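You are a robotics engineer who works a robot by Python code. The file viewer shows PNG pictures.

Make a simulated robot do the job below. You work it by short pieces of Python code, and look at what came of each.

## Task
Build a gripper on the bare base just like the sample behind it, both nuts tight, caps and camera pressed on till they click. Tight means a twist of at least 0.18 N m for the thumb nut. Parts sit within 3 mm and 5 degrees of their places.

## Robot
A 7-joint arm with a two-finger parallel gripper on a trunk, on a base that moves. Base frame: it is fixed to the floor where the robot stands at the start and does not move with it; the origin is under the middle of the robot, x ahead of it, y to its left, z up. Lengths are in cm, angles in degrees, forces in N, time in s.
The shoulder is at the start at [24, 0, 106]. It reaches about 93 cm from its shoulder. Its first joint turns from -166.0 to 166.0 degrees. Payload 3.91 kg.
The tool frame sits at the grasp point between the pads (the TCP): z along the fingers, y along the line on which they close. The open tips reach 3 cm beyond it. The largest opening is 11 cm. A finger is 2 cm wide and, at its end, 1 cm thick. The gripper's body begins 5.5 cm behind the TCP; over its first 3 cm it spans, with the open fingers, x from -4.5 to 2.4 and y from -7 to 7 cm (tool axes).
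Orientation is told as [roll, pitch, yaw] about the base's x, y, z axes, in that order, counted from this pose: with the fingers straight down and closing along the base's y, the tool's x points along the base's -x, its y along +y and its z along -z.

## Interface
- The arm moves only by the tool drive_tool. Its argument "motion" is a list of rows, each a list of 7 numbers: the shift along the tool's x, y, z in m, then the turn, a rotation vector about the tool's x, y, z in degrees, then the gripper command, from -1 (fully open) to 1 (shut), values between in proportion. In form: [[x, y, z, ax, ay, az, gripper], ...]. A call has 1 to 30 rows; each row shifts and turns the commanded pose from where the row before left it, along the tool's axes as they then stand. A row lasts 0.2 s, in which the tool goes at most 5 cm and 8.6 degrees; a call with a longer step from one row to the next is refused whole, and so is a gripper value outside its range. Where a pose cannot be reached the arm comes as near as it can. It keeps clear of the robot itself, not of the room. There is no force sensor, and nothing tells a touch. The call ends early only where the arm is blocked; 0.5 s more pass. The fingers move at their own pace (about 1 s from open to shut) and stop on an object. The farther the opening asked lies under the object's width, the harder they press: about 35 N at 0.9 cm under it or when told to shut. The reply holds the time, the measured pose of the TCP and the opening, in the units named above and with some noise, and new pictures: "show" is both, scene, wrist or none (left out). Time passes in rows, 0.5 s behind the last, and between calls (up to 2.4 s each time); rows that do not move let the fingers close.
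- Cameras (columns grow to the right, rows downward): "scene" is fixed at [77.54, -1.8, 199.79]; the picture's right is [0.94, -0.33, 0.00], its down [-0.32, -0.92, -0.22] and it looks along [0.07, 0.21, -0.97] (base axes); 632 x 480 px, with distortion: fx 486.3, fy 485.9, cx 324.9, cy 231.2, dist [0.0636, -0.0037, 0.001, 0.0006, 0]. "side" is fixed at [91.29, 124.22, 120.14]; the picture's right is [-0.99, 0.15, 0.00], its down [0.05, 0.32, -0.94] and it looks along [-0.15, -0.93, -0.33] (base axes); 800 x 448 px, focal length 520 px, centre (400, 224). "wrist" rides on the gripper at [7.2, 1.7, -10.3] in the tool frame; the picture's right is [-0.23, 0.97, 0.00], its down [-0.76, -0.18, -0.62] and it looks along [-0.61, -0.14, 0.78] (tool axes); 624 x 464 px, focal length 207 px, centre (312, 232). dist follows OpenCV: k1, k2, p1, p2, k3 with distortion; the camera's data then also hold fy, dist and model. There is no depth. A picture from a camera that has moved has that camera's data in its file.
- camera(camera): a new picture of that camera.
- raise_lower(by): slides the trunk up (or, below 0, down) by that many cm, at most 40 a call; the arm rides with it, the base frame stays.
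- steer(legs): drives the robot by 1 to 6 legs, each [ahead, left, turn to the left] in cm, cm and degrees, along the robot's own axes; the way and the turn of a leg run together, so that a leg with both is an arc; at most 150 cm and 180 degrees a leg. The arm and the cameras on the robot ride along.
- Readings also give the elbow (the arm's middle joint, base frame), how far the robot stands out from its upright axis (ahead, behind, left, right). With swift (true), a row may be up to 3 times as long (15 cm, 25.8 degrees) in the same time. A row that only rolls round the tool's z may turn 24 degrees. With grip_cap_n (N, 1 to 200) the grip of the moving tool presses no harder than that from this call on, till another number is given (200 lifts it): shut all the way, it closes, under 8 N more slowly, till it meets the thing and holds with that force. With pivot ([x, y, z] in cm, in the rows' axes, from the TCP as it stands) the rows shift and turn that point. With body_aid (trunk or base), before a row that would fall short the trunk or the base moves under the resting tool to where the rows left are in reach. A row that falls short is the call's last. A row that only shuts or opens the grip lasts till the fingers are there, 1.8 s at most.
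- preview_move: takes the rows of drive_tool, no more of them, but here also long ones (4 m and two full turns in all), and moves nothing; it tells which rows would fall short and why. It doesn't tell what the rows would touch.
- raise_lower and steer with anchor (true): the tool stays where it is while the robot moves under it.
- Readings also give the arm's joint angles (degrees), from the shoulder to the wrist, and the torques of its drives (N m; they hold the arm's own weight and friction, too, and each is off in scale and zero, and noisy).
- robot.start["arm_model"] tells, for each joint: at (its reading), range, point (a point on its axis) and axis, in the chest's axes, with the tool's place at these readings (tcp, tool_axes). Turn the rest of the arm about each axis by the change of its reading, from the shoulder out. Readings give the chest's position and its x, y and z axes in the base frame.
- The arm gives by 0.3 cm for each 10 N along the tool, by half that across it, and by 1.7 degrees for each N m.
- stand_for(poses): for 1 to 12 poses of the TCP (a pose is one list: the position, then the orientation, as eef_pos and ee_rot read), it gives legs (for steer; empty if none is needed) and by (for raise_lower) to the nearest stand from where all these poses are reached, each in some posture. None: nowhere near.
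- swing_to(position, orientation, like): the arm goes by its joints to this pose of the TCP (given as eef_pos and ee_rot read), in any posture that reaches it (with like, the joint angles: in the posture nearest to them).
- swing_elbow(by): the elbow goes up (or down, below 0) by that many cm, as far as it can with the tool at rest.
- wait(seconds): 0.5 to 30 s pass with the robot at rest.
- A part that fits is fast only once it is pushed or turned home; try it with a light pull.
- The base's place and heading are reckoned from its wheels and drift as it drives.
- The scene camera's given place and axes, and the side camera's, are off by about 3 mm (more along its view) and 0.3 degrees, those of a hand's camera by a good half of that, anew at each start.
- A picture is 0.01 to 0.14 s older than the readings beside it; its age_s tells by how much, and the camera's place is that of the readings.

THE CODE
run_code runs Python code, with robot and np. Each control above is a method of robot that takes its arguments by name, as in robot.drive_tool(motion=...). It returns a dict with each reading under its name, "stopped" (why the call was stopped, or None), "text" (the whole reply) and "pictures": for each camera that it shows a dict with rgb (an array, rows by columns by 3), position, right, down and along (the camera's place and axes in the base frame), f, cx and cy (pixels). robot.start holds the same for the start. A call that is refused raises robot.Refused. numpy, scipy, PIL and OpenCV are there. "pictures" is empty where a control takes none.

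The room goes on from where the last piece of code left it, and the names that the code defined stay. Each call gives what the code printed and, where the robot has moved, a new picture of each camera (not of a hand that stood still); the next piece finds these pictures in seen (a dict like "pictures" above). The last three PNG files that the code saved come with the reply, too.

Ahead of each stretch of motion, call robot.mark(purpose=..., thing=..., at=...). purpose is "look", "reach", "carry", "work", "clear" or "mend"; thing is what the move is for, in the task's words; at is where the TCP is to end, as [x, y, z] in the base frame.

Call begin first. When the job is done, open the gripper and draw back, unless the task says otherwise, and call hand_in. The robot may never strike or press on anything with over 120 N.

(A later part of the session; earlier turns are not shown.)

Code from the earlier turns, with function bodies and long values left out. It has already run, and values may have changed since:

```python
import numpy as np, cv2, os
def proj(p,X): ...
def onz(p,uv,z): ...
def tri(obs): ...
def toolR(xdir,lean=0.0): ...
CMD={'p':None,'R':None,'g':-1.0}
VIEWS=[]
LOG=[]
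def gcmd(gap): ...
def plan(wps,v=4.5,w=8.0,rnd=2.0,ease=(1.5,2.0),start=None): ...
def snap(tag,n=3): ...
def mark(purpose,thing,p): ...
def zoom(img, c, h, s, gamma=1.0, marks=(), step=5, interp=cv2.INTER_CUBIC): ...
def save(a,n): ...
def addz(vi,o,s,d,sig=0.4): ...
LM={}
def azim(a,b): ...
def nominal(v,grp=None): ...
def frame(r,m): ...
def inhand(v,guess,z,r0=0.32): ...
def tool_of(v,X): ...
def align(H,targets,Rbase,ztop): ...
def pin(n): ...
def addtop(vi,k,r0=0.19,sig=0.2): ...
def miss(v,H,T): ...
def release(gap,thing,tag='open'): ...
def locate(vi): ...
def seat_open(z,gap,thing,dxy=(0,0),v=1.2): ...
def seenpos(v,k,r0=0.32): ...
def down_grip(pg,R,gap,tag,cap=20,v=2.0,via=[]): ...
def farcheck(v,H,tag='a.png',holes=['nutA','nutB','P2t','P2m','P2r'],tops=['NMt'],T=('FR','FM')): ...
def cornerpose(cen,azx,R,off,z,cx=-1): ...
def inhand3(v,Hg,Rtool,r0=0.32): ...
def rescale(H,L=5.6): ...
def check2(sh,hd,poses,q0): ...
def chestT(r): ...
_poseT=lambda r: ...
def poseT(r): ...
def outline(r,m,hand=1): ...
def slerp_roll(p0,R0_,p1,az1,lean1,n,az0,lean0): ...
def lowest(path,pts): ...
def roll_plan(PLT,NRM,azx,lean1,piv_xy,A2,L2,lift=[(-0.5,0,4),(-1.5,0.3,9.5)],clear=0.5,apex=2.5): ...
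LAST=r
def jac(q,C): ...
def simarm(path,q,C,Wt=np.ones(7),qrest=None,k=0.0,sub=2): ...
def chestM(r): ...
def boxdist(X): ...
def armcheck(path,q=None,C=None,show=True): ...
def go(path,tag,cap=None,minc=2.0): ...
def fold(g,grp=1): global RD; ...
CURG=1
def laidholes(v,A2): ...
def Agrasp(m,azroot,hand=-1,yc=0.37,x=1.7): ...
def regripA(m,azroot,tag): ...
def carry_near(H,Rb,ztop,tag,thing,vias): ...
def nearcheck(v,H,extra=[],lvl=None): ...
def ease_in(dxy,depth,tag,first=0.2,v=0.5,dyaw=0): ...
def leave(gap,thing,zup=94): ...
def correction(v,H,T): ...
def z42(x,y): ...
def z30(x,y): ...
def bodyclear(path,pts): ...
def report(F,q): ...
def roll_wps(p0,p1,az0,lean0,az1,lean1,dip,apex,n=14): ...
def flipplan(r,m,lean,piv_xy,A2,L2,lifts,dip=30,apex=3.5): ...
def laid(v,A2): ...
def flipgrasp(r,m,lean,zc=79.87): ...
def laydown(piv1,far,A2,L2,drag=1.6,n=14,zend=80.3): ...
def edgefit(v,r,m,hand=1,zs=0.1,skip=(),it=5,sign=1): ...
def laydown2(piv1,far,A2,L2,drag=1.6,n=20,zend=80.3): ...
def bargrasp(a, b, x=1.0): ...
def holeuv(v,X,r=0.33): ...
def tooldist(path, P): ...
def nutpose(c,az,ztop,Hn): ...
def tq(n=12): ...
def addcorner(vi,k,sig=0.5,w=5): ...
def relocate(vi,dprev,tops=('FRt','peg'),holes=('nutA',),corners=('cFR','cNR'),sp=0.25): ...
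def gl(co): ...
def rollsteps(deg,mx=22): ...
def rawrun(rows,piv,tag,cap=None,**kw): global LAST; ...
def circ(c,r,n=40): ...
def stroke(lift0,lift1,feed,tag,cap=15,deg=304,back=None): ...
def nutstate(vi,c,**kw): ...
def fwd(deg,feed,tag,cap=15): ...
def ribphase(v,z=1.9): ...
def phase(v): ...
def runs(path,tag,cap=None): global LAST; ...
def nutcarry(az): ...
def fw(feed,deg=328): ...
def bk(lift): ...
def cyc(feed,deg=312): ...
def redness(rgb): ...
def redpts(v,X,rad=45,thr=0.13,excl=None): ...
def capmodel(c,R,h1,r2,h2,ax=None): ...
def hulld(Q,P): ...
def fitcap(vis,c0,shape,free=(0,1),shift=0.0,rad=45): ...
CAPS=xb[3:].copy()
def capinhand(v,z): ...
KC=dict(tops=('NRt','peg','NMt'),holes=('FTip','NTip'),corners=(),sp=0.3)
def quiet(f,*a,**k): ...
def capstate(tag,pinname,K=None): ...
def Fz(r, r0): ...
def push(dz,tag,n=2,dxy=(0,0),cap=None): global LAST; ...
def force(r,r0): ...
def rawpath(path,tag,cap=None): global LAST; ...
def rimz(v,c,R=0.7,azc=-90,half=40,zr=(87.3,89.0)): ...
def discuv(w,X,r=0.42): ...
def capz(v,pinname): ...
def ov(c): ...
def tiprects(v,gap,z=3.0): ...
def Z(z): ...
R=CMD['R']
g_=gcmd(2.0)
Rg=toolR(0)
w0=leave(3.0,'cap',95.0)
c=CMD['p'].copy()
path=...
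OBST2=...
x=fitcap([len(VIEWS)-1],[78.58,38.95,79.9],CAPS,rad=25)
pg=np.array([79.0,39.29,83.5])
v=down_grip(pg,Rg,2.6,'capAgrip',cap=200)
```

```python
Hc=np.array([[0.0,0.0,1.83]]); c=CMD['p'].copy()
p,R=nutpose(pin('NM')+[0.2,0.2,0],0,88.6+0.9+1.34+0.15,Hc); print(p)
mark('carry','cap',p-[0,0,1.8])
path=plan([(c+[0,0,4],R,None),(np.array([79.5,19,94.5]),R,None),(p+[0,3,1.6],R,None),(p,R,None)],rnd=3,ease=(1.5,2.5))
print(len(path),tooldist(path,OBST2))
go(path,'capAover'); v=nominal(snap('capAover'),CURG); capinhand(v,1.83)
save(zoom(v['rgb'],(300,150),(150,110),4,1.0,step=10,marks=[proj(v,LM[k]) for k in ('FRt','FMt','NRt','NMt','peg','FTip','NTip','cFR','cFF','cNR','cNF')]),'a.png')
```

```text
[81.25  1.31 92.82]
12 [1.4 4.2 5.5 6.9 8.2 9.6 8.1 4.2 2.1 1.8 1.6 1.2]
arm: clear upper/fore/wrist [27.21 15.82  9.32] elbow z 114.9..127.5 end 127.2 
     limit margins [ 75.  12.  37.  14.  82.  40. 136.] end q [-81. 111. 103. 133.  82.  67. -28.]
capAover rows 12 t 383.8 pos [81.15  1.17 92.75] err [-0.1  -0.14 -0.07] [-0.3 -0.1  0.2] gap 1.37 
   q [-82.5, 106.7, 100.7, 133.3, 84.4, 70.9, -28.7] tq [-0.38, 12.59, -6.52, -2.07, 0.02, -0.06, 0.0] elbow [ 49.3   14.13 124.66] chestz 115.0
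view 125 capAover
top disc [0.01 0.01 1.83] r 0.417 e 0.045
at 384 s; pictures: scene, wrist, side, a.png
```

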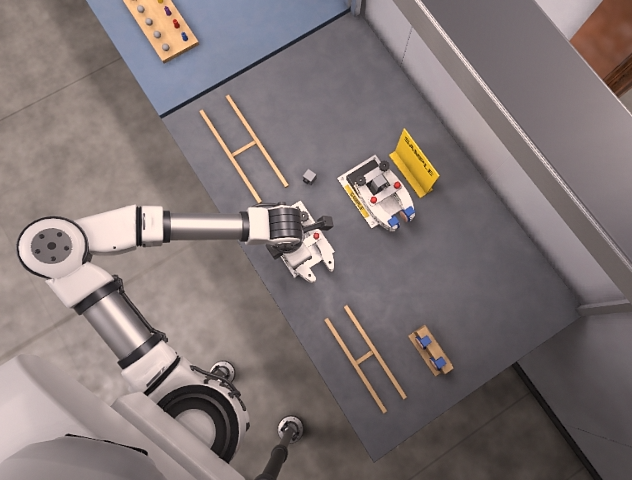

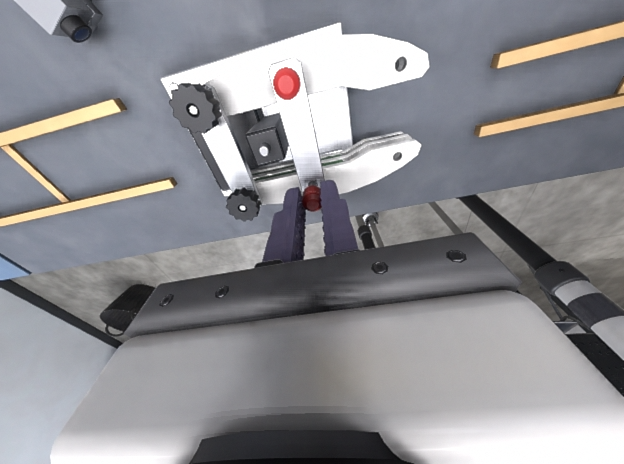

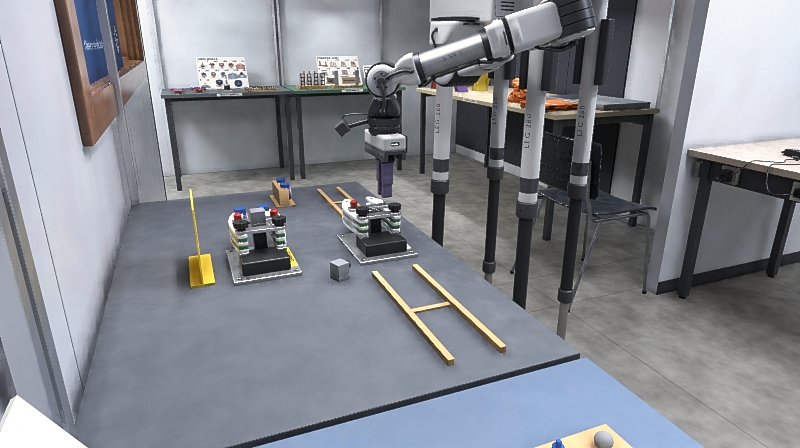

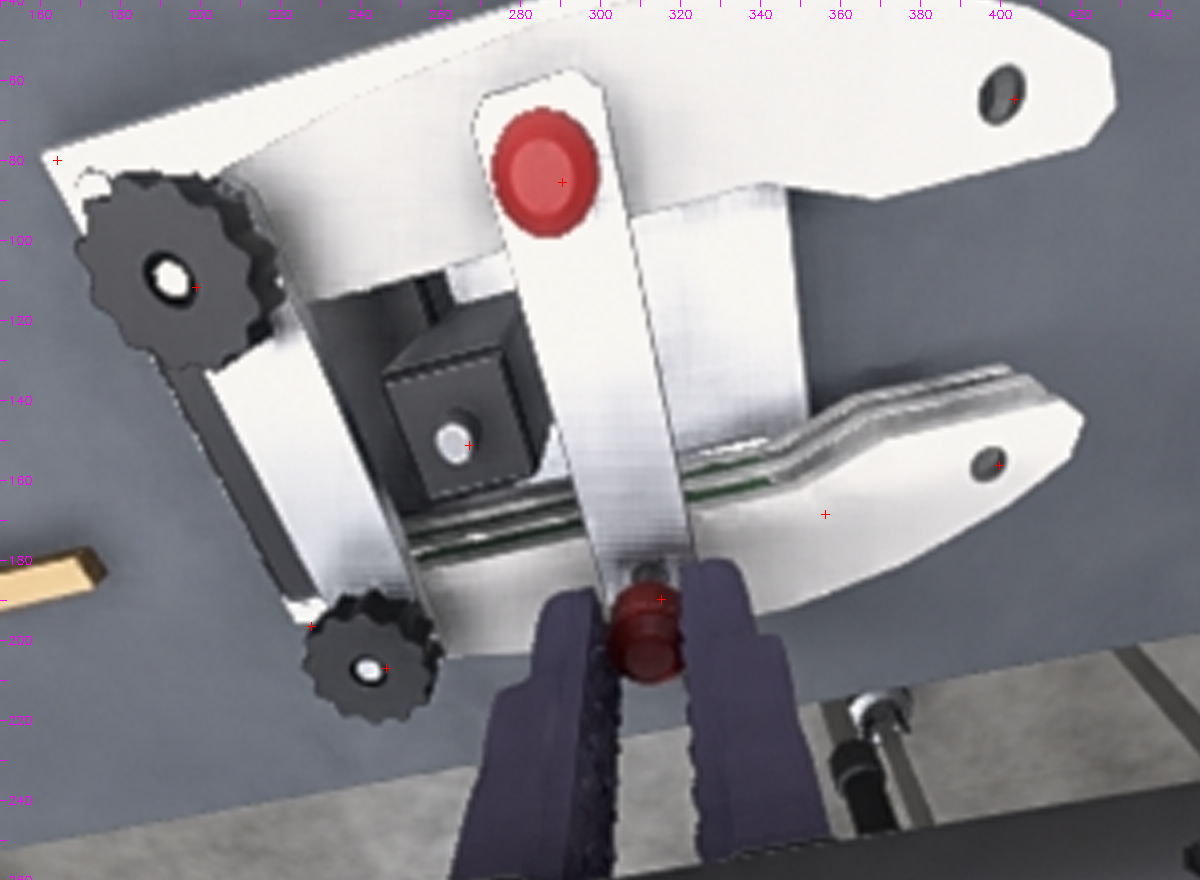

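```python
vi=len(VIEWS)-1; v['sp']=0.3
addz(vi,(150,40),4,dict(FTip=(1002,95),NTip=(988,464),peg=(453,442),NRt=(369,670),FRt=(171,279),cFR=(40,153,0.6)))
quiet(locate,vi)
KA=dict(tops=('NRt','FRt','peg'),holes=('FTip','NTip'),corners=(),sp=0.3)
relocate(vi,v['d'],**KA)
e=miss(v,Hc,[pin('NM')])
uv=discuv(v,[87.9,1.03,89.2])[0]; print('far cap top',tri([(v,uv),(VIEWS[121],discuv(VIEWS[121],[87.9,1.03,89.2])[0])]))
```

```text
125 FTip [-0.  0.  0.] r 0.350 e 0.005 True
125 NTip [0.01 0.01 0.  ] r 0.340 e 0.005 True
125 NRt [-0.04  0.03  0.  ] r 0.224 e 0.006 True
125 FRt [ 0.02 -0.    0.  ] r 0.222 e 0.009 True
125 peg [-0.02 -0.04  0.  ] r 0.317 e 0.015 True
locate 125 [-0.15 -0.25 -0.14 -0.1  -0.03  0.23] res {'cFR': [-0.3, 0.2], 'FTip': [0.0, -0.1], 'NTip': [0.1, 0.2], 'NRt': [0.2, -0.5], 'FRt': [0.1, 0.3], 'peg': [-0.6, -0.2]}
holes [[81.11  1.06 90.85]] 
pin-hole [-0.05  0.05] yaw err 0.00
far cap top (array([87.91,  0.99, 89.28]), [array([ 0. , -0.4]), array([0.3, 0. ])])
at 384 s; pictures: none, as the robot has not moved
```

```python
c=CMD['p'].copy()+[-0.03,0.04,0]; R=CMD['R']; REF=LAST
mark('work','cap',Z(91.2))
path=[(Z(z),R,1.0) for z in(92.6,92.2,91.8,91.45,91.1,90.8,90.5,90.5)]
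v=rawpath(path,'capApress',cap=200); print(force(LAST,REF))
quiet(relocate,len(VIEWS)-1,np.array([-0.15,-0.3,0.55,0,0,0]),**KA); print(v['pose'][0],v['d']); X=capinhand(v,1.83); print(v['pose'][0]+v['pose'][1]@X)
save(zoom(v['rgb'],(312,192),(25,25),14,0.7,step=5,marks=[proj(v,circ(pin('NM')*[1,1,0]+[0,0,z],r)) for z,r in((87.85,0.7),(89.2,0.42))]),'a.png')
```

```text
capApress t 385.6 pos [81.05  1.14 91.28] err [-0.17 -0.21  0.78] gap 1.37 tq [0.63, 9.43, -0.07, -1.56, 0.11, -0.44, -0.04] stopped None
view 126 capApress
[  1.84  -0.6  -22.22]
[81.11  1.07 91.18] [-0.11 -0.29  0.68 -0.13 -0.11  0.26]
top disc [-0.    0.    1.83] r 0.415 e 0.047
[81.11  1.06 89.35]
at 386 s; pictures: scene, wrist, side, a.png
```

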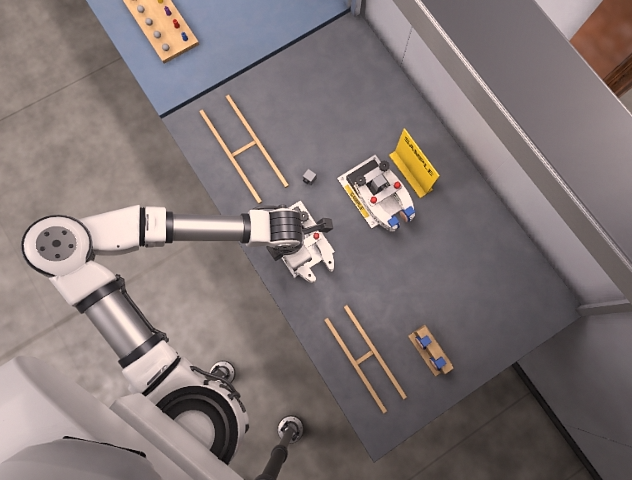

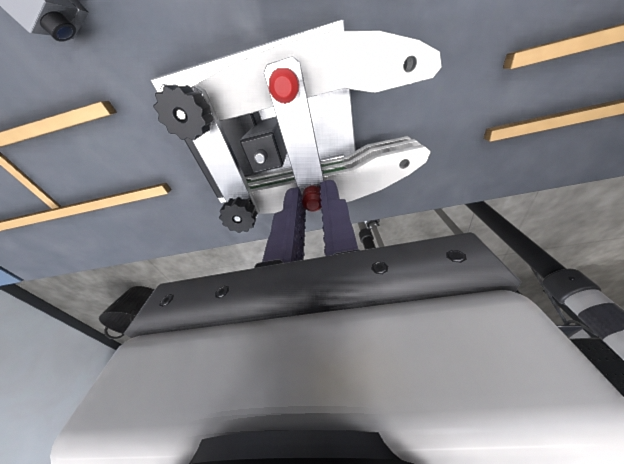

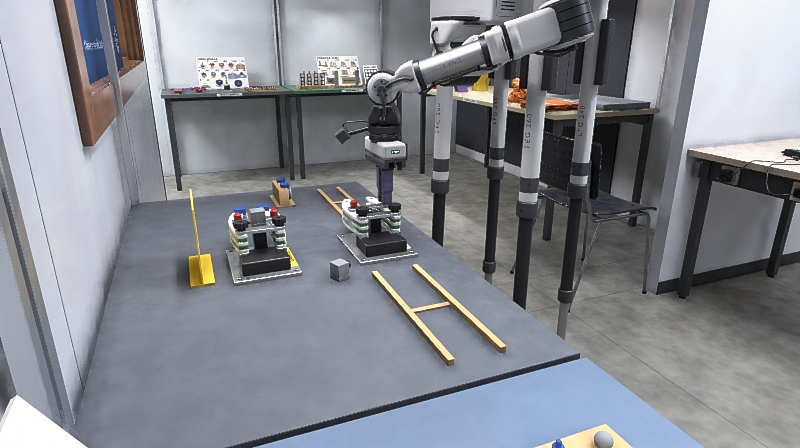

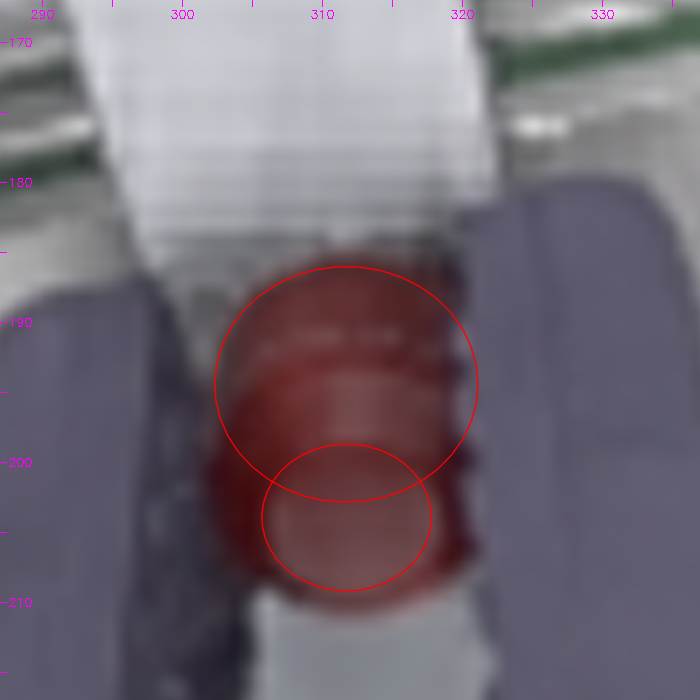

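```python
g_=gcmd(2.2)
path=[(Z(90.85),R,1.0),(Z(91.15),R,1.0),(Z(91.15),R,g_)]+[(Z(z),R,g_) for z in(91.9,92.6,92.95)]+[(Z(92.95),R,1.0)]+[(Z(z),R,1.0) for z in(92.6,92.25,91.9,91.5,91.1,90.7,90.4,90.4)]
v=rawpath(path,'capAtop',cap=200); print(force(LAST,REF))
quiet(relocate,len(VIEWS)-1,np.array([-0.12,-0.3,2.0,0,0,0]),**dict(KA,sp=1.0)); print(v['pose'][0],v['d'])
g_=gcmd(2.0); mark('work','cap',Z(91.9))
path=[(Z(z),R,1.0) for z in(91.2,92.1,92.8)]+[(Z(92.8),R,g_)]+[(Z(z),R,g_) for z in(92.2,91.6,91.45)]
v=rawpath(path,'capAready',cap=20); REF2=LAST
quiet(relocate,len(VIEWS)-1,np.array([-0.13,-0.27,-0.1,0,0,0]),**KA); print(v['pose'][0],v['d'])
path=[(Z(91.45),R,1.0)]*2+[(Z(z),R,1.0) for z in(91.6,91.75,91.9)]
v=rawpath(path,'capAtug',cap=1.5); print(force(LAST,REF2))
quiet(relocate,len(VIEWS)-1,np.array([-0.13,-0.27,-0.25,0,0,0]),**KA); print(v['pose'][0],v['d'])
save(np.hstack([zoom(w['rgb'],(312,192),(22,22),14,0.7,step=5,marks=[proj(w,circ(pin('NM')*[1,1,0]+[0,0,z],r)) for z,r in((87.85,0.7),(89.2,0.42))]) for w in VIEWS[-3:]]),'a.png')
```

```text
capAtop t 390.1 pos [81.17  1.07 92.5 ] err [-0.06 -0.28  2.1 ] gap 0.0 tq [0.85, 4.52, 9.1, -0.13, 0.28, -0.98, -0.06] stopped None
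view 127 capAtop
[  3.38  -0.96 -53.89]
[81.07  1.12 92.41] [-0.16 -0.23  2.01 -0.02 -0.16  0.21]
capAready t 392.5 pos [81.1   1.14 91.29] err [-0.12 -0.21 -0.16] gap 2.01 tq [0.35, 12.7, -6.62, -1.82, 0.15, -0.11, -0.09] stopped None
view 128 capAready
[81.07  1.1  91.25] [-0.15 -0.25 -0.2  -0.17 -0.01  0.15]
capAtug t 395.0 pos [81.1   1.13 91.76] err [-0.13 -0.22 -0.14] gap 1.44 tq [-0.04, 13.3, -7.28, -1.77, 0.02, 0.03, 0.01] stopped None
view 129 capAtug
[-1.22  0.21  3.32]
[81.1   1.08 91.59] [-0.13 -0.27 -0.31 -0.16 -0.    0.16]
at 395 s; pictures: scene, wrist, side, a.png
```

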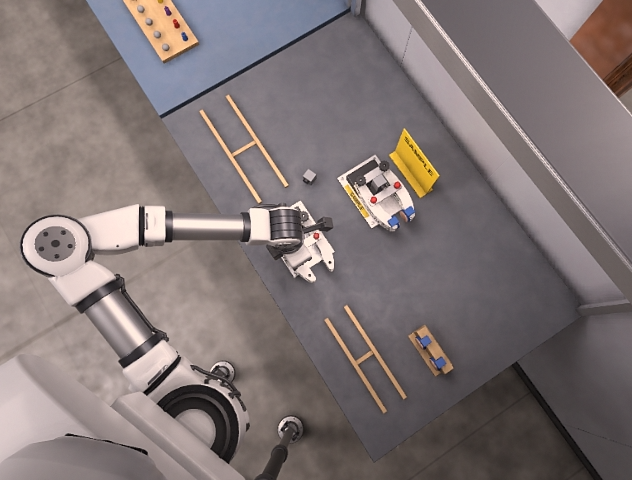

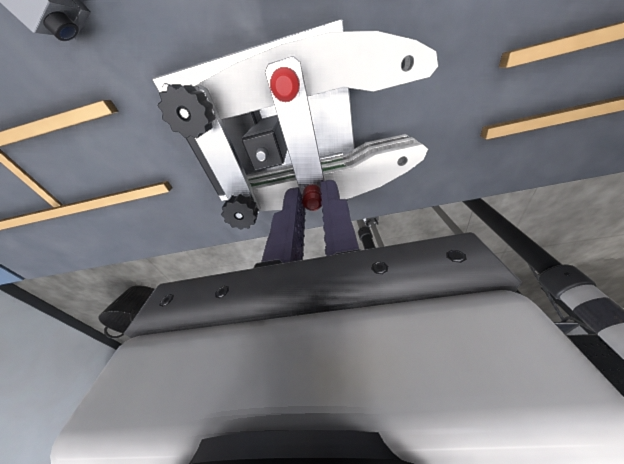

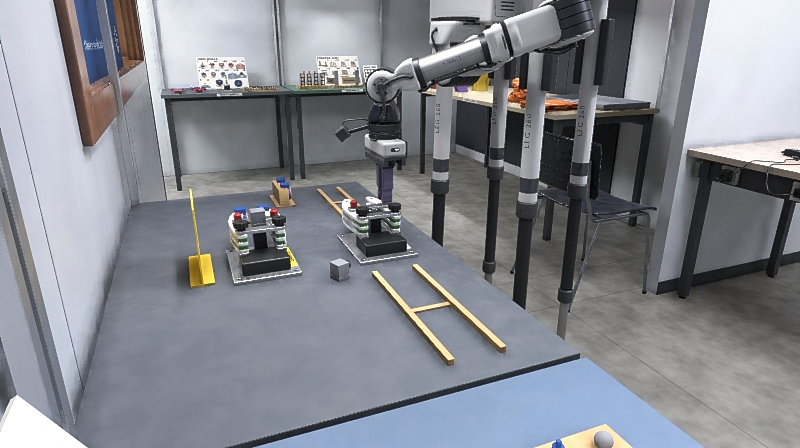

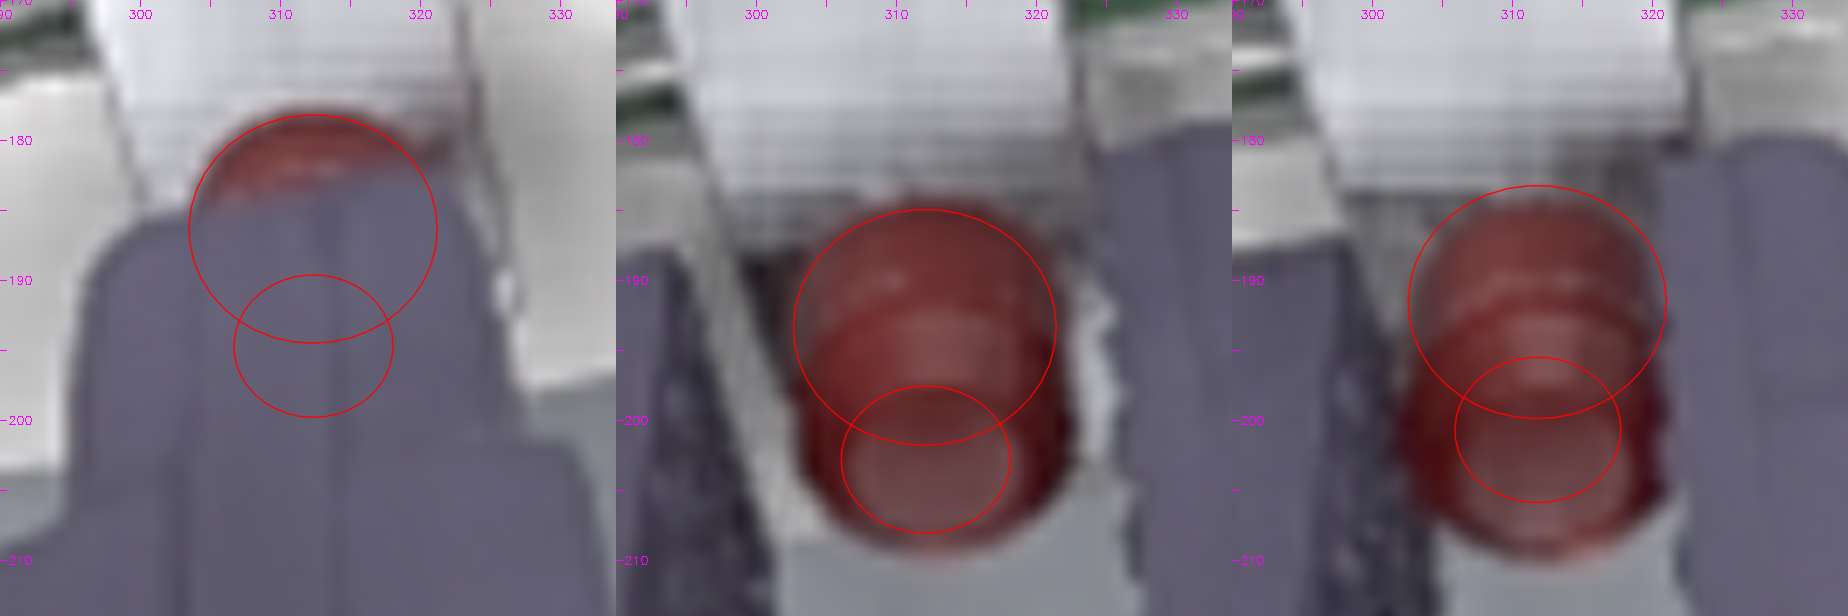

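```python
mark('mend','cap',Z(91.45))
path=[(CMD['p'].copy(),R,gcmd(2.1)),(Z(91.6),R,gcmd(2.1)),(Z(91.45),R,gcmd(2.1))]
v=rawpath(path,'capArest',cap=20)
quiet(relocate,len(VIEWS)-1,np.array([-0.13,-0.27,-0.2,0,0,0]),**KA); print(v['pose'][0],v['d'])
save(np.hstack([zoom(w['rgb'],(312,195),(22,22),16,0.7,step=5,marks=[proj(w,circ(pin('NM')*[1,1,0]+[0,0,z],r)) for z,r in((87.85,0.7),(89.2,0.42))]) for w in (VIEWS[128],VIEWS[-1])]),'a.png')
```

```text
capArest t 396.9 pos [81.08  1.18 91.29] err [-0.14 -0.18 -0.16] gap 2.11 tq [-0.11, 12.94, -6.81, -1.45, 0.14, -0.12, -0.1] stopped None
view 130 capArest
[81.07  1.07 91.22] [-0.15 -0.28 -0.23 -0.18 -0.02  0.17]
at 397 s; pictures: scene, wrist, side, a.png
```

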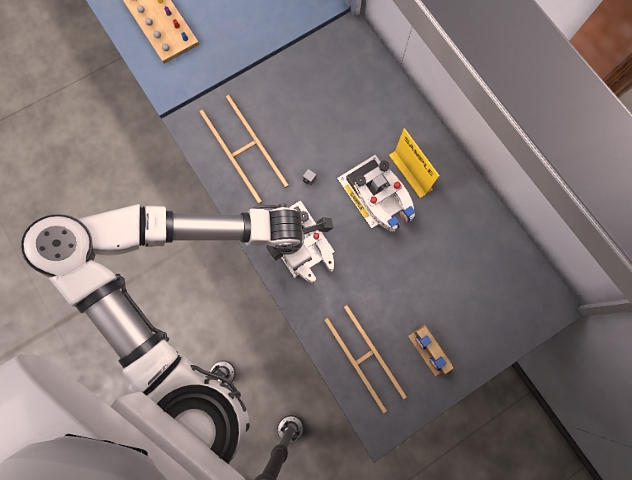

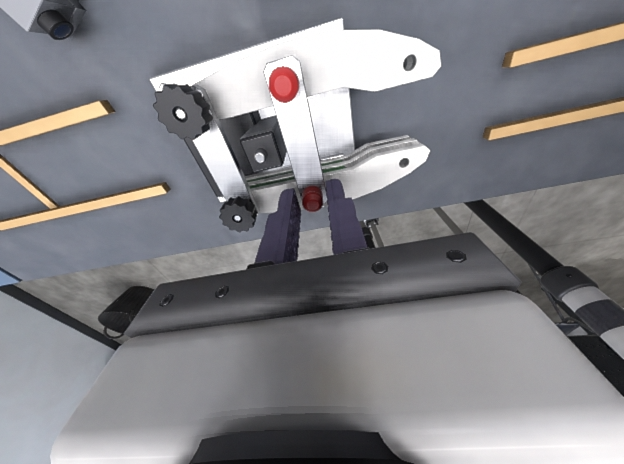

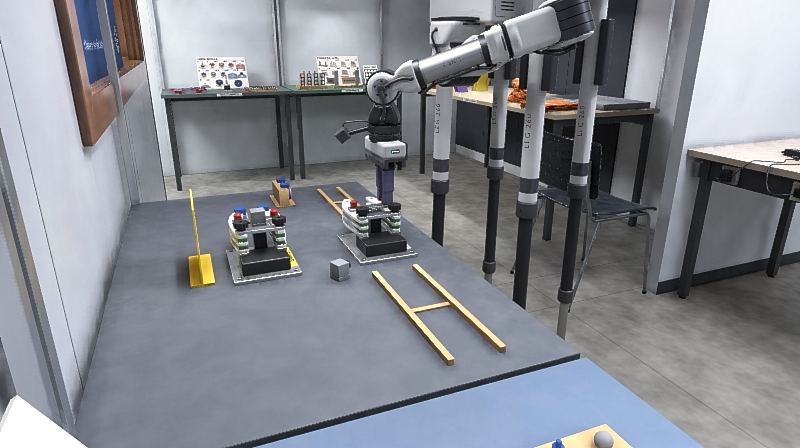

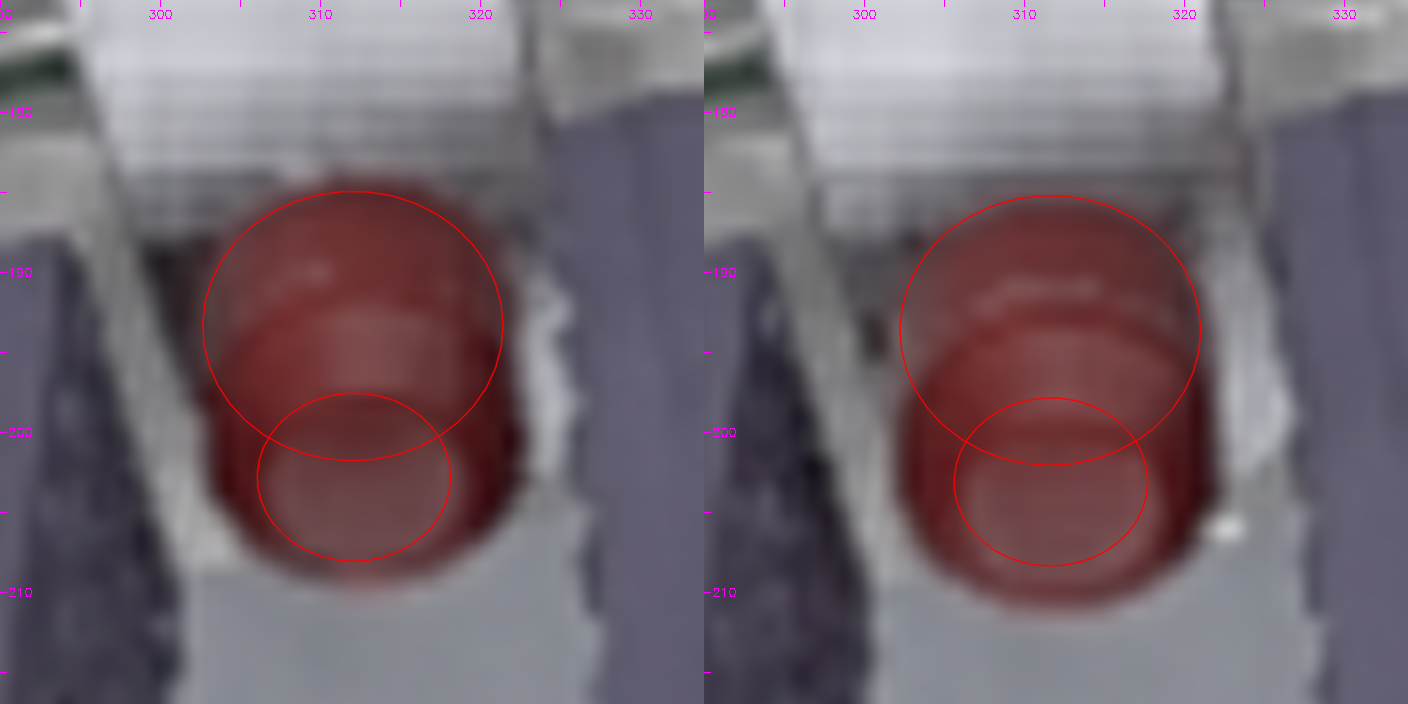

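```python
REF=LAST
path=[(Z(91.5),R,1.0)]+[(Z(z),R,1.0) for z in(91.5,92.3,93.7,95.0,95.3,94.3,93.0,92.3,91.8,91.4,91.05,90.7,90.4,90.4)]
path=[(CMD['p'].copy(),R,1.0)]+path[1:]
v=rawpath(path,'capApress2',cap=200); print(force(LAST,REF))
quiet(relocate,len(VIEWS)-1,np.array([-0.13,-0.28,0.7,0,0,0]),**dict(KA,sp=1.0)); print(v['pose'][0],v['d'])
save(np.hstack([zoom(w['rgb'],(312,195),(22,22),14,0.7,step=5,marks=[proj(w,circ(pin('NM')*[1,1,0]+[0,0,z],r)) for z,r in((87.85,0.7),(89.2,0.42))]) for w in (VIEWS[128],VIEWS[130],VIEWS[-1])]),'a.png')
```

```text
capApress2 t 400.5 pos [81.14  1.04 91.19] err [-0.09 -0.31  0.79] gap 1.37 tq [0.32, 9.73, -0.24, -0.85, 0.21, -0.33, -0.11] stopped None
view 131 capApress2
[  0.7   -0.23 -21.98]
[81.1   1.06 91.07] [-0.12 -0.29  0.67 -0.12 -0.06  0.17]
at 401 s; pictures: scene, wrist, side, a.png
```

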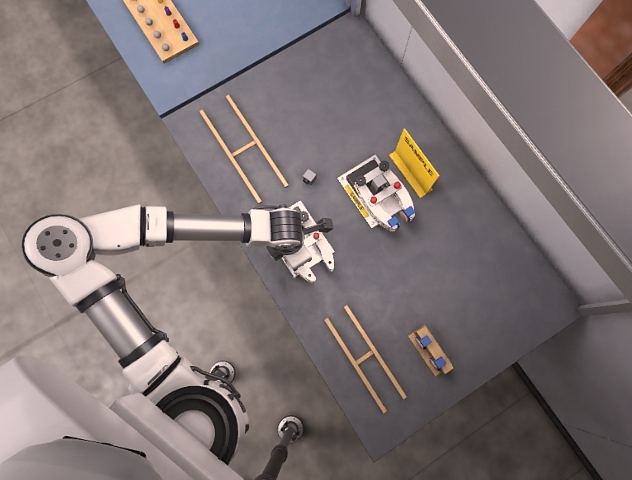

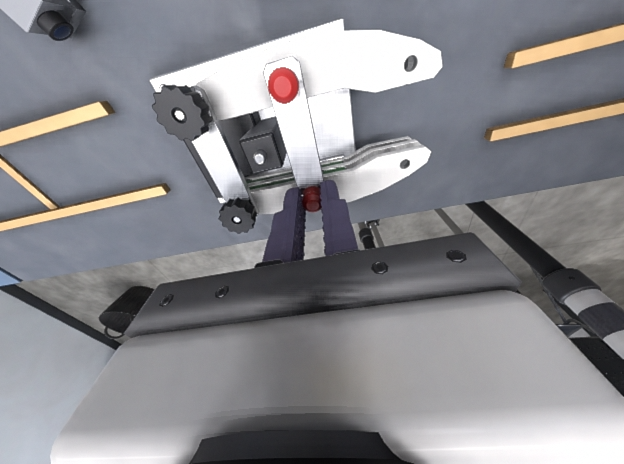

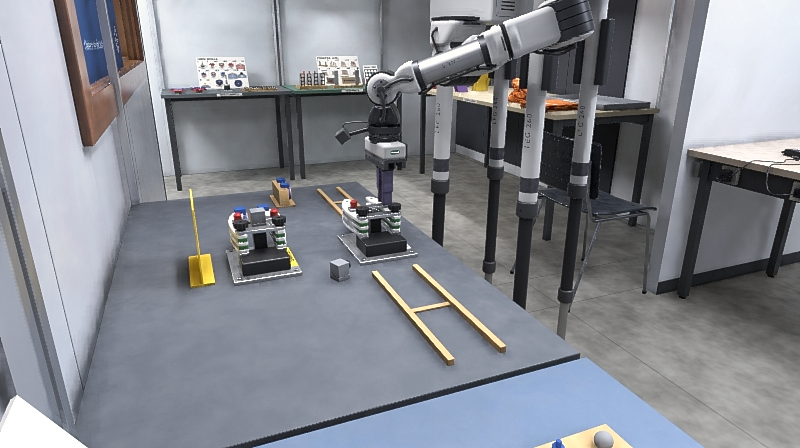

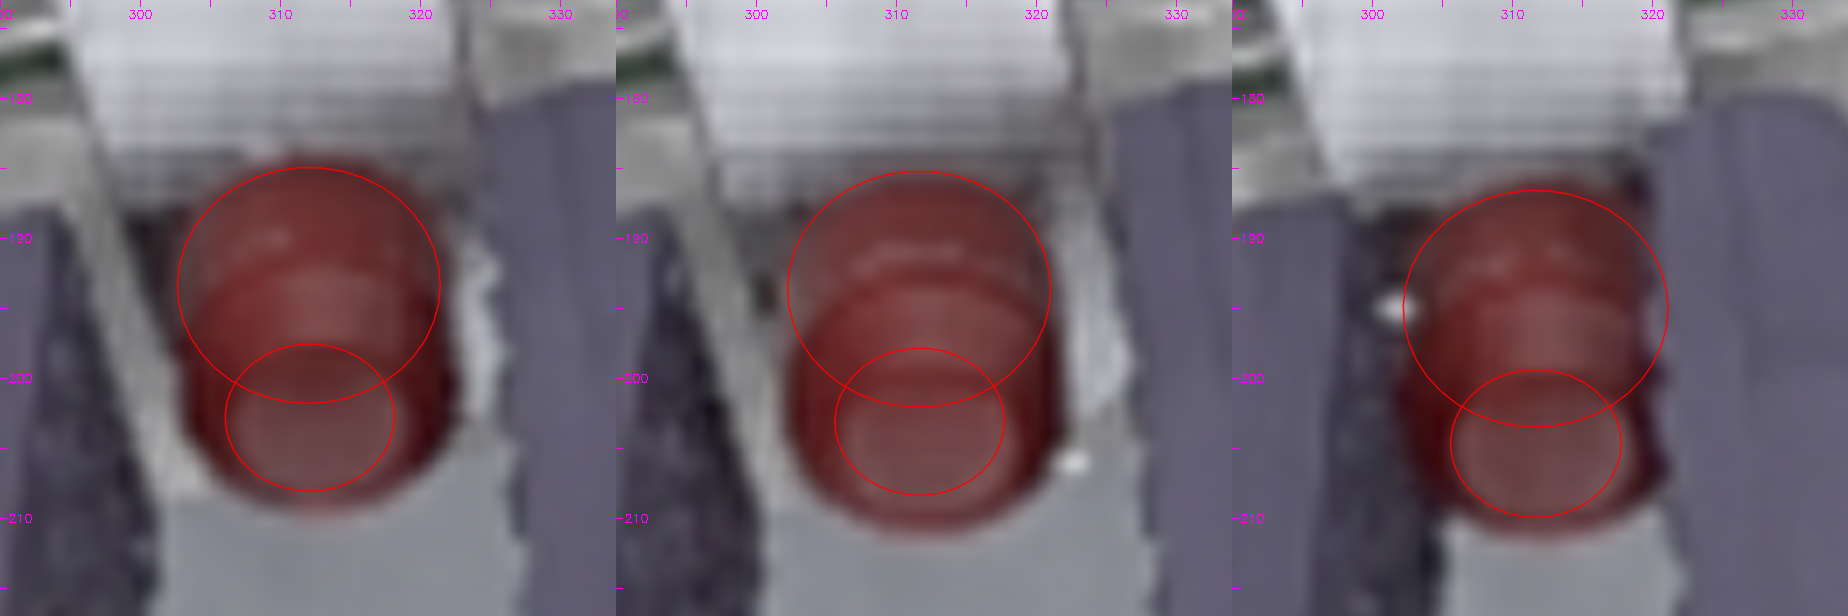

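```python
mark('work','cap',Z(91.1))
for tag,zs in (('capAneutral',(90.8,91.15,91.3)),('capApull2',(91.38,91.45))):
    v=rawpath([(Z(z),R,1.0) for z in zs],tag,cap=200); print(force(LAST,REF))
    quiet(relocate,len(VIEWS)-1,np.array([-0.13,-0.28,91.1-zs[-1],0,0,0]),**dict(KA,sp=1.0)); print(v['pose'][0],v['d'])
save(np.hstack([zoom(w['rgb'],(312,195),(22,22),14,0.7,step=5,marks=[proj(w,circ(pin('NM')*[1,1,0]+[0,0,z],r)) for z,r in((87.85,0.7),(89.2,0.42))]) for w in VIEWS[-3:]]),'a.png')
```

```text
capAneutral t 401.3 pos [81.14  1.06 91.19] err [-0.08 -0.29 -0.11] gap 1.37 tq [-1.43, 14.17, -6.71, -1.45, 0.07, 0.52, -0.02] stopped None
view 132 capAneutral
[-3.73  1.76  3.52]
[81.11  1.07 91.07] [-0.12 -0.29 -0.23 -0.15 -0.03  0.15]
capApull2 t 402.0 pos [81.14  1.06 91.19] err [-0.08 -0.29 -0.26] gap 1.37 tq [-1.49, 14.96, -8.13, -1.67, -0.06, 0.74, -0.09] stopped None
view 133 capApull2
[-4.12  1.92  8.57]
[81.11  1.06 91.08] [-0.12 -0.29 -0.37 -0.16 -0.05  0.13]
at 402 s; pictures: scene, wrist, side, a.png
```

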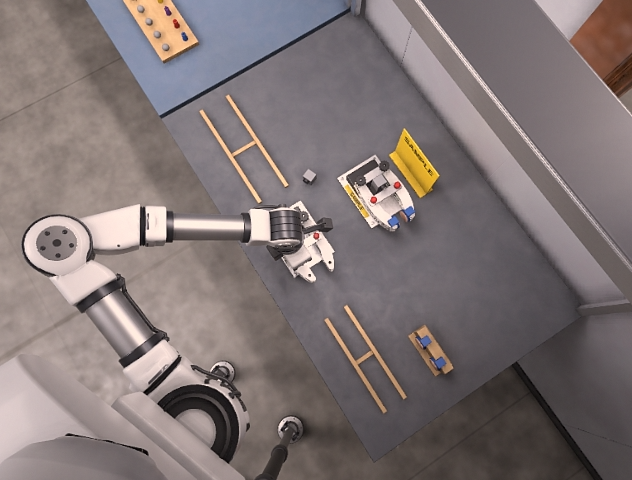

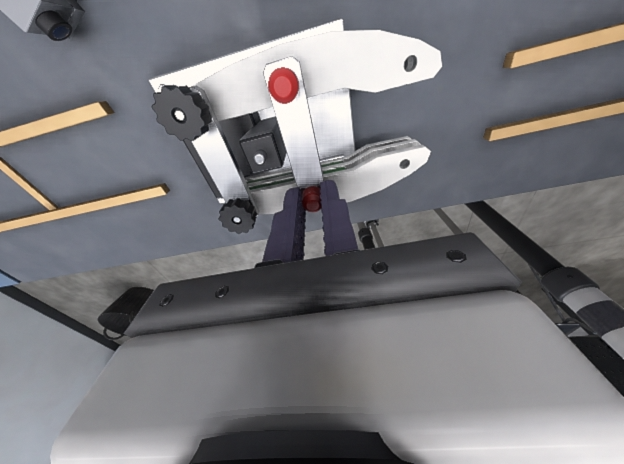

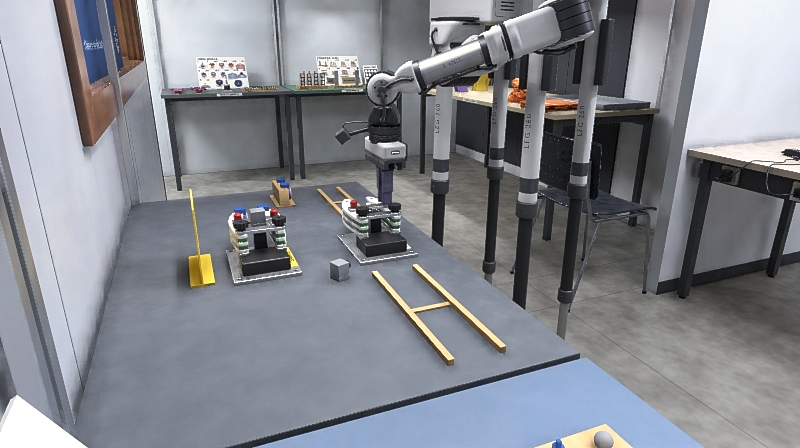

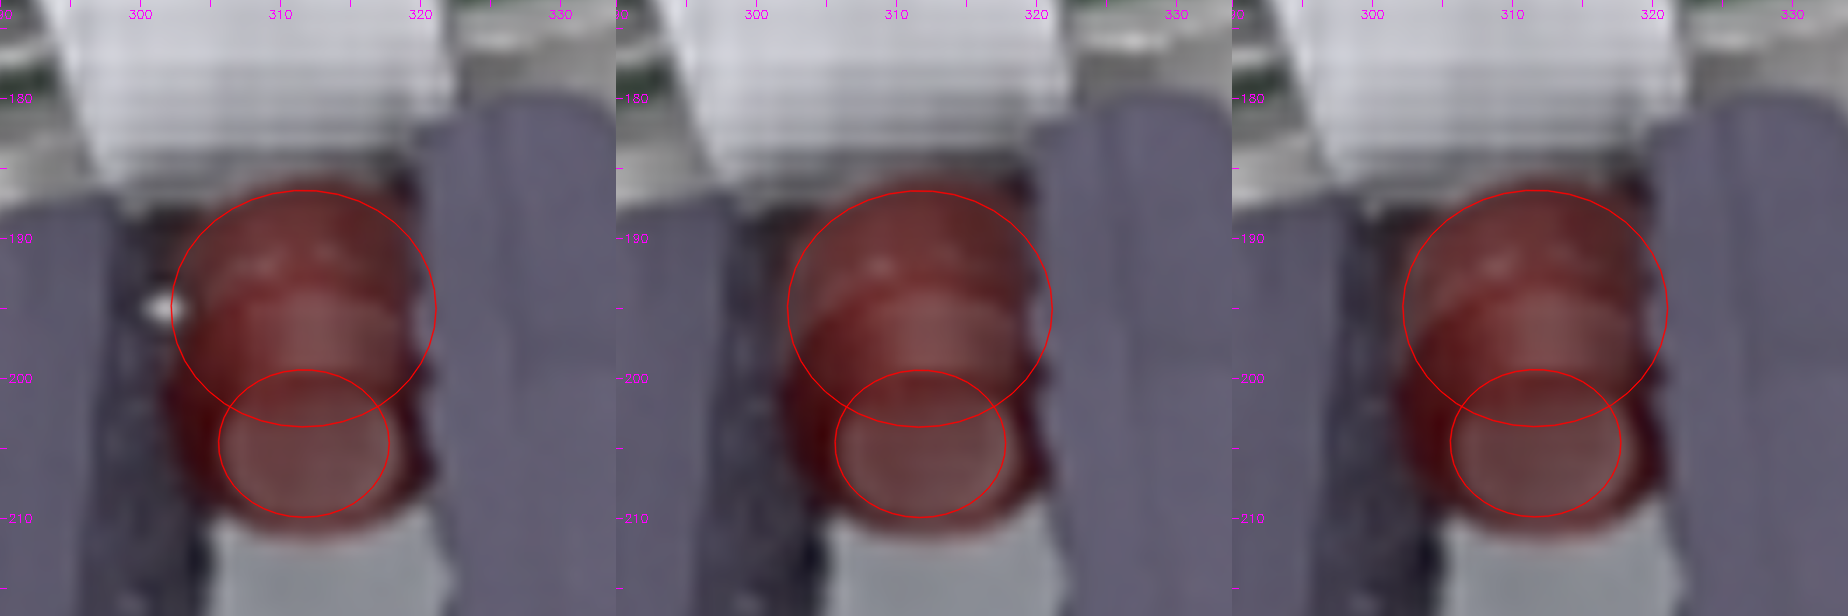

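```python
ims=[]
for i in (95,96,77,79,86,97):
    w=VIEWS[i]; q=np.round(proj(w,[95,16,81.8])[0]); h=60 if i in(95,96,77) else 40
    ims.append(zoom(w['rgb'],q,(h,h),300/h,1.0,step=10)); print(i,q-h,300/h)
save(np.vstack([np.hstack(ims[:3]),np.hstack(ims[3:])]),'a.png')
ims=[]
for i in (2,29,108,116):
    w=VIEWS[i]; q=np.round(proj(w,[107.5,3.5,89.3])[0]); h=50
    ims.append(zoom(w['rgb'],q,(h,h),4.5,0.7,step=10)); print(i,q-h)
save(np.hstack(ims),'b.png')
```

```text
95 [153.  75.] 5.0
96 [137.  89.] 5.0
77 [ 72. 141.] 5.0
79 [444.  96.] 7.5
86 [84. 66.] 7.5
97 [389.  96.] 7.5
2 [ 12. 148.]
29 [ 29. 134.]
108 [ 58. 217.]
116 [ 68. 207.]
at 402 s; pictures: a.png, b.png
```

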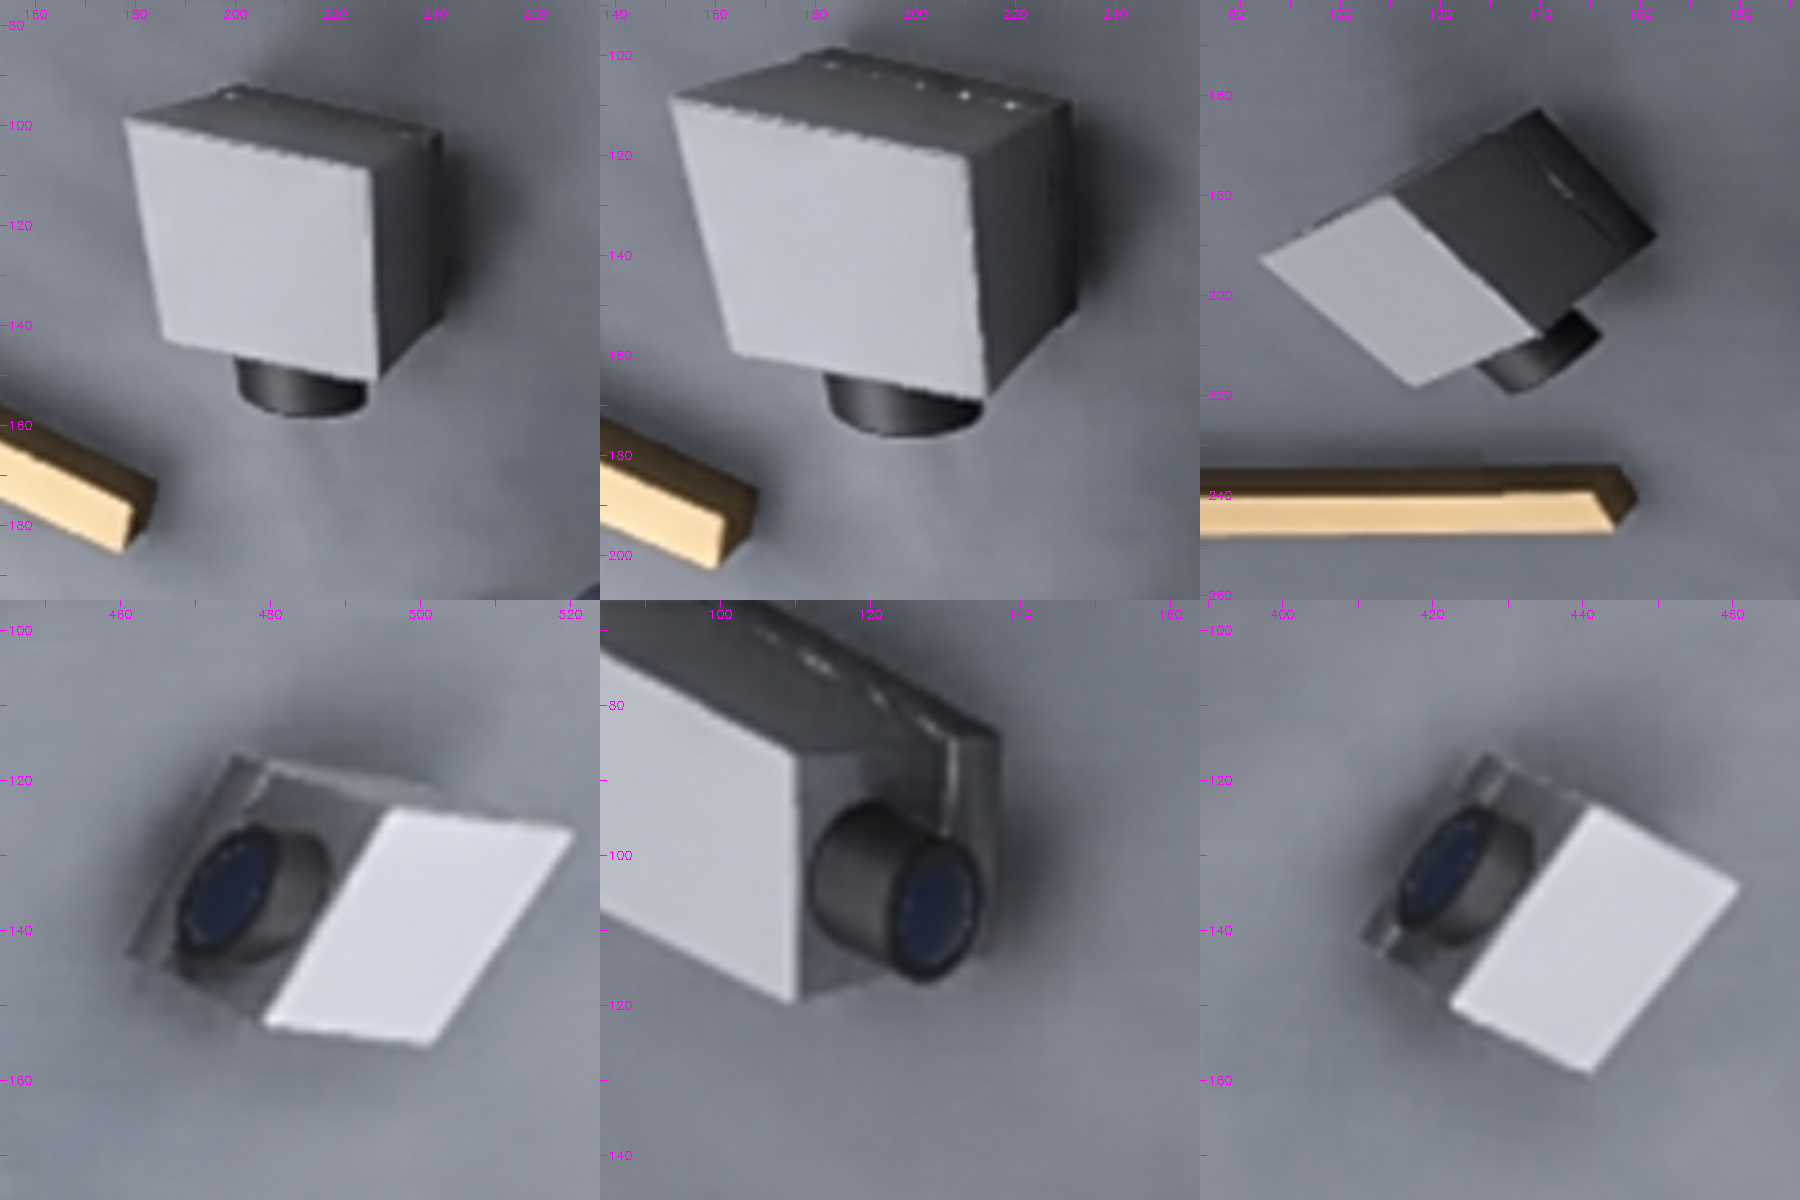

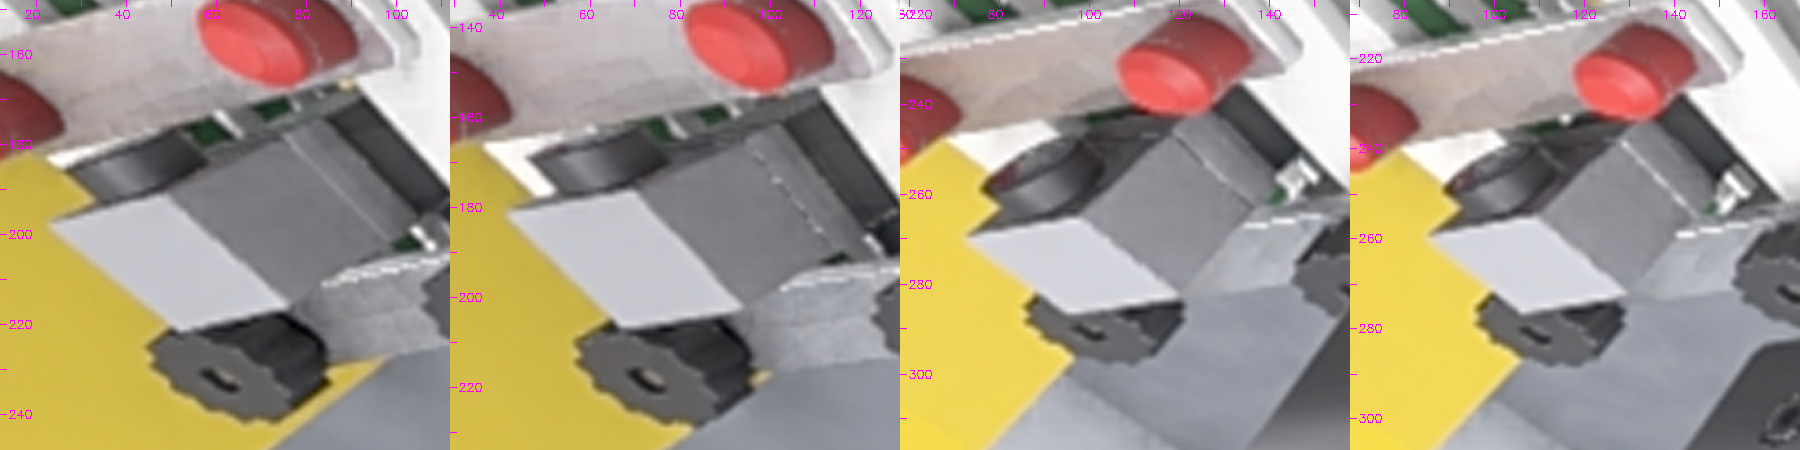

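```python
def U_(o,s,off,pts): return [(o[0]+(x-off[0])/s,o[1]+(y-off[1])/s) for x,y in pts]
ob={95:U_((153,75),5,(0,0),[(124,118),(370,169),(378,381),(163,340)]),96:U_((137,89),5,(600,0),[(669,97),(968,156),(988,400),(732,351)]),
 77:U_((72,141),5,(1200,0),[(1259,259),(1391,193),(1540,335),(1415,388)]),79:U_((444,96),7.5,(0,600),[(574,829),(432,1046),(263,1023),(390,808)]),97:U_((389,96),7.5,(1200,600),[(1739,886),(1590,1074),(1450,1006),(1594,804)])}
CC=[]
for k in range(4):
    X,res=tri([(VIEWS[i],ob[i][k]) for i in ob]); CC.append(X); print(X,res)
CC=np.array(CC); cc=CC.mean(0); lensaz=azim((CC[2]+CC[3])/2,(CC[0]+CC[1])/2); print('centre',cc,'sides',[np.linalg.norm(CC[i]-CC[(i+1)%4]).round(2) for i in range(4)],'lens az',lensaz,azim(CC[0],CC[1]),azim(CC[3],CC[2]))
ob={2:U_((12,148),4.5,(0,0),[(50,226),(166,194),(292,304),(178,333)]),29:U_((29,134),4.5,(450,0),[(507,213),(631,188),(743,307),(622,330)]),108:U_((58,217),4.5,(900,0),[(966,236),(1083,215),(1178,293),(1068,315)]),116:U_((68,207),4.5,(1350,0),[(1428,235),(1537,214),(1627,293),(1522,315)])}
SS=[]
for k in range(4):
    X,res=tri([(VIEWS[i],ob[i][k]) for i in ob]); SS.append(X); print(X,res)
print(np.mean(SS,0))
for z in (90.2,90.3,90.4): print(z,onz(VIEWS[2],np.array(ob[2]),z).mean(0),onz(VIEWS[116],np.array(ob[116]),z).mean(0))
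```

```text
[96.35 17.87 82.95] [array([0. , 0.1]), array([-0.3,  0.1]), array([-0.3, -0.3]), array([-0. ,  0.2]), array([-0.2, -0.2])]
[97.28 15.46 82.94] [array([-0.3, -0.1]), array([-0.5,  0.1]), array([-0.9, -0.4]), array([-0.2, -0.1]), array([-0.6,  0.3])]
[95.06 14.65 82.96] [array([-0.1,  0.2]), array([-0.3, -0.1]), array([-0.7, -0.3]), array([-0. ,  0.1]), array([-0.5,  0. ])]
[94.15 17.05 82.94] [array([0. , 0.1]), array([-0. ,  0.4]), array([-0.2, -0.3]), array([ 0.4, -0.2]), array([-0.4,  0.1])]
centre [95.71 16.26 82.95] sides [np.float64(2.58), np.float64(2.37), np.float64(2.56), np.float64(2.35)] lens az 20.373326546878403 -68.85541486667444 -69.3414254598742
[109.52   2.59  90.01] [array([-0.1, -0.4]), array([-2. ,  0.3]), array([ 1.1, -0.1]), array([ 0.7, -0.3])]
[106.74   2.54  90.09] [array([-0.4, -0.4]), array([-1. ,  0.4]), array([ 0.4, -0. ]), array([ 0.7, -0.3])]
[106.84   4.96  90.05] [array([-0.7, -0.1]), array([-1.4,  0.4]), array([ 1.2, -0. ]), array([ 0.6, -0.6])]
[109.5    4.99  90.12] [array([-0.4, -0.1]), array([-1.9,  0.3]), array([1.3, 0. ]), array([ 0.6, -0.6])]
[108.15   3.77  90.07]
90.2 [107.92   3.76  90.2 ] [108.03   3.71  90.2 ]
90.3 [107.77   3.73  90.3 ] [107.87   3.64  90.3 ]
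90.4 [107.61   3.71  90.4 ] [107.7    3.56  90.4 ]
at 402 s; pictures: none, as the robot has not moved
```

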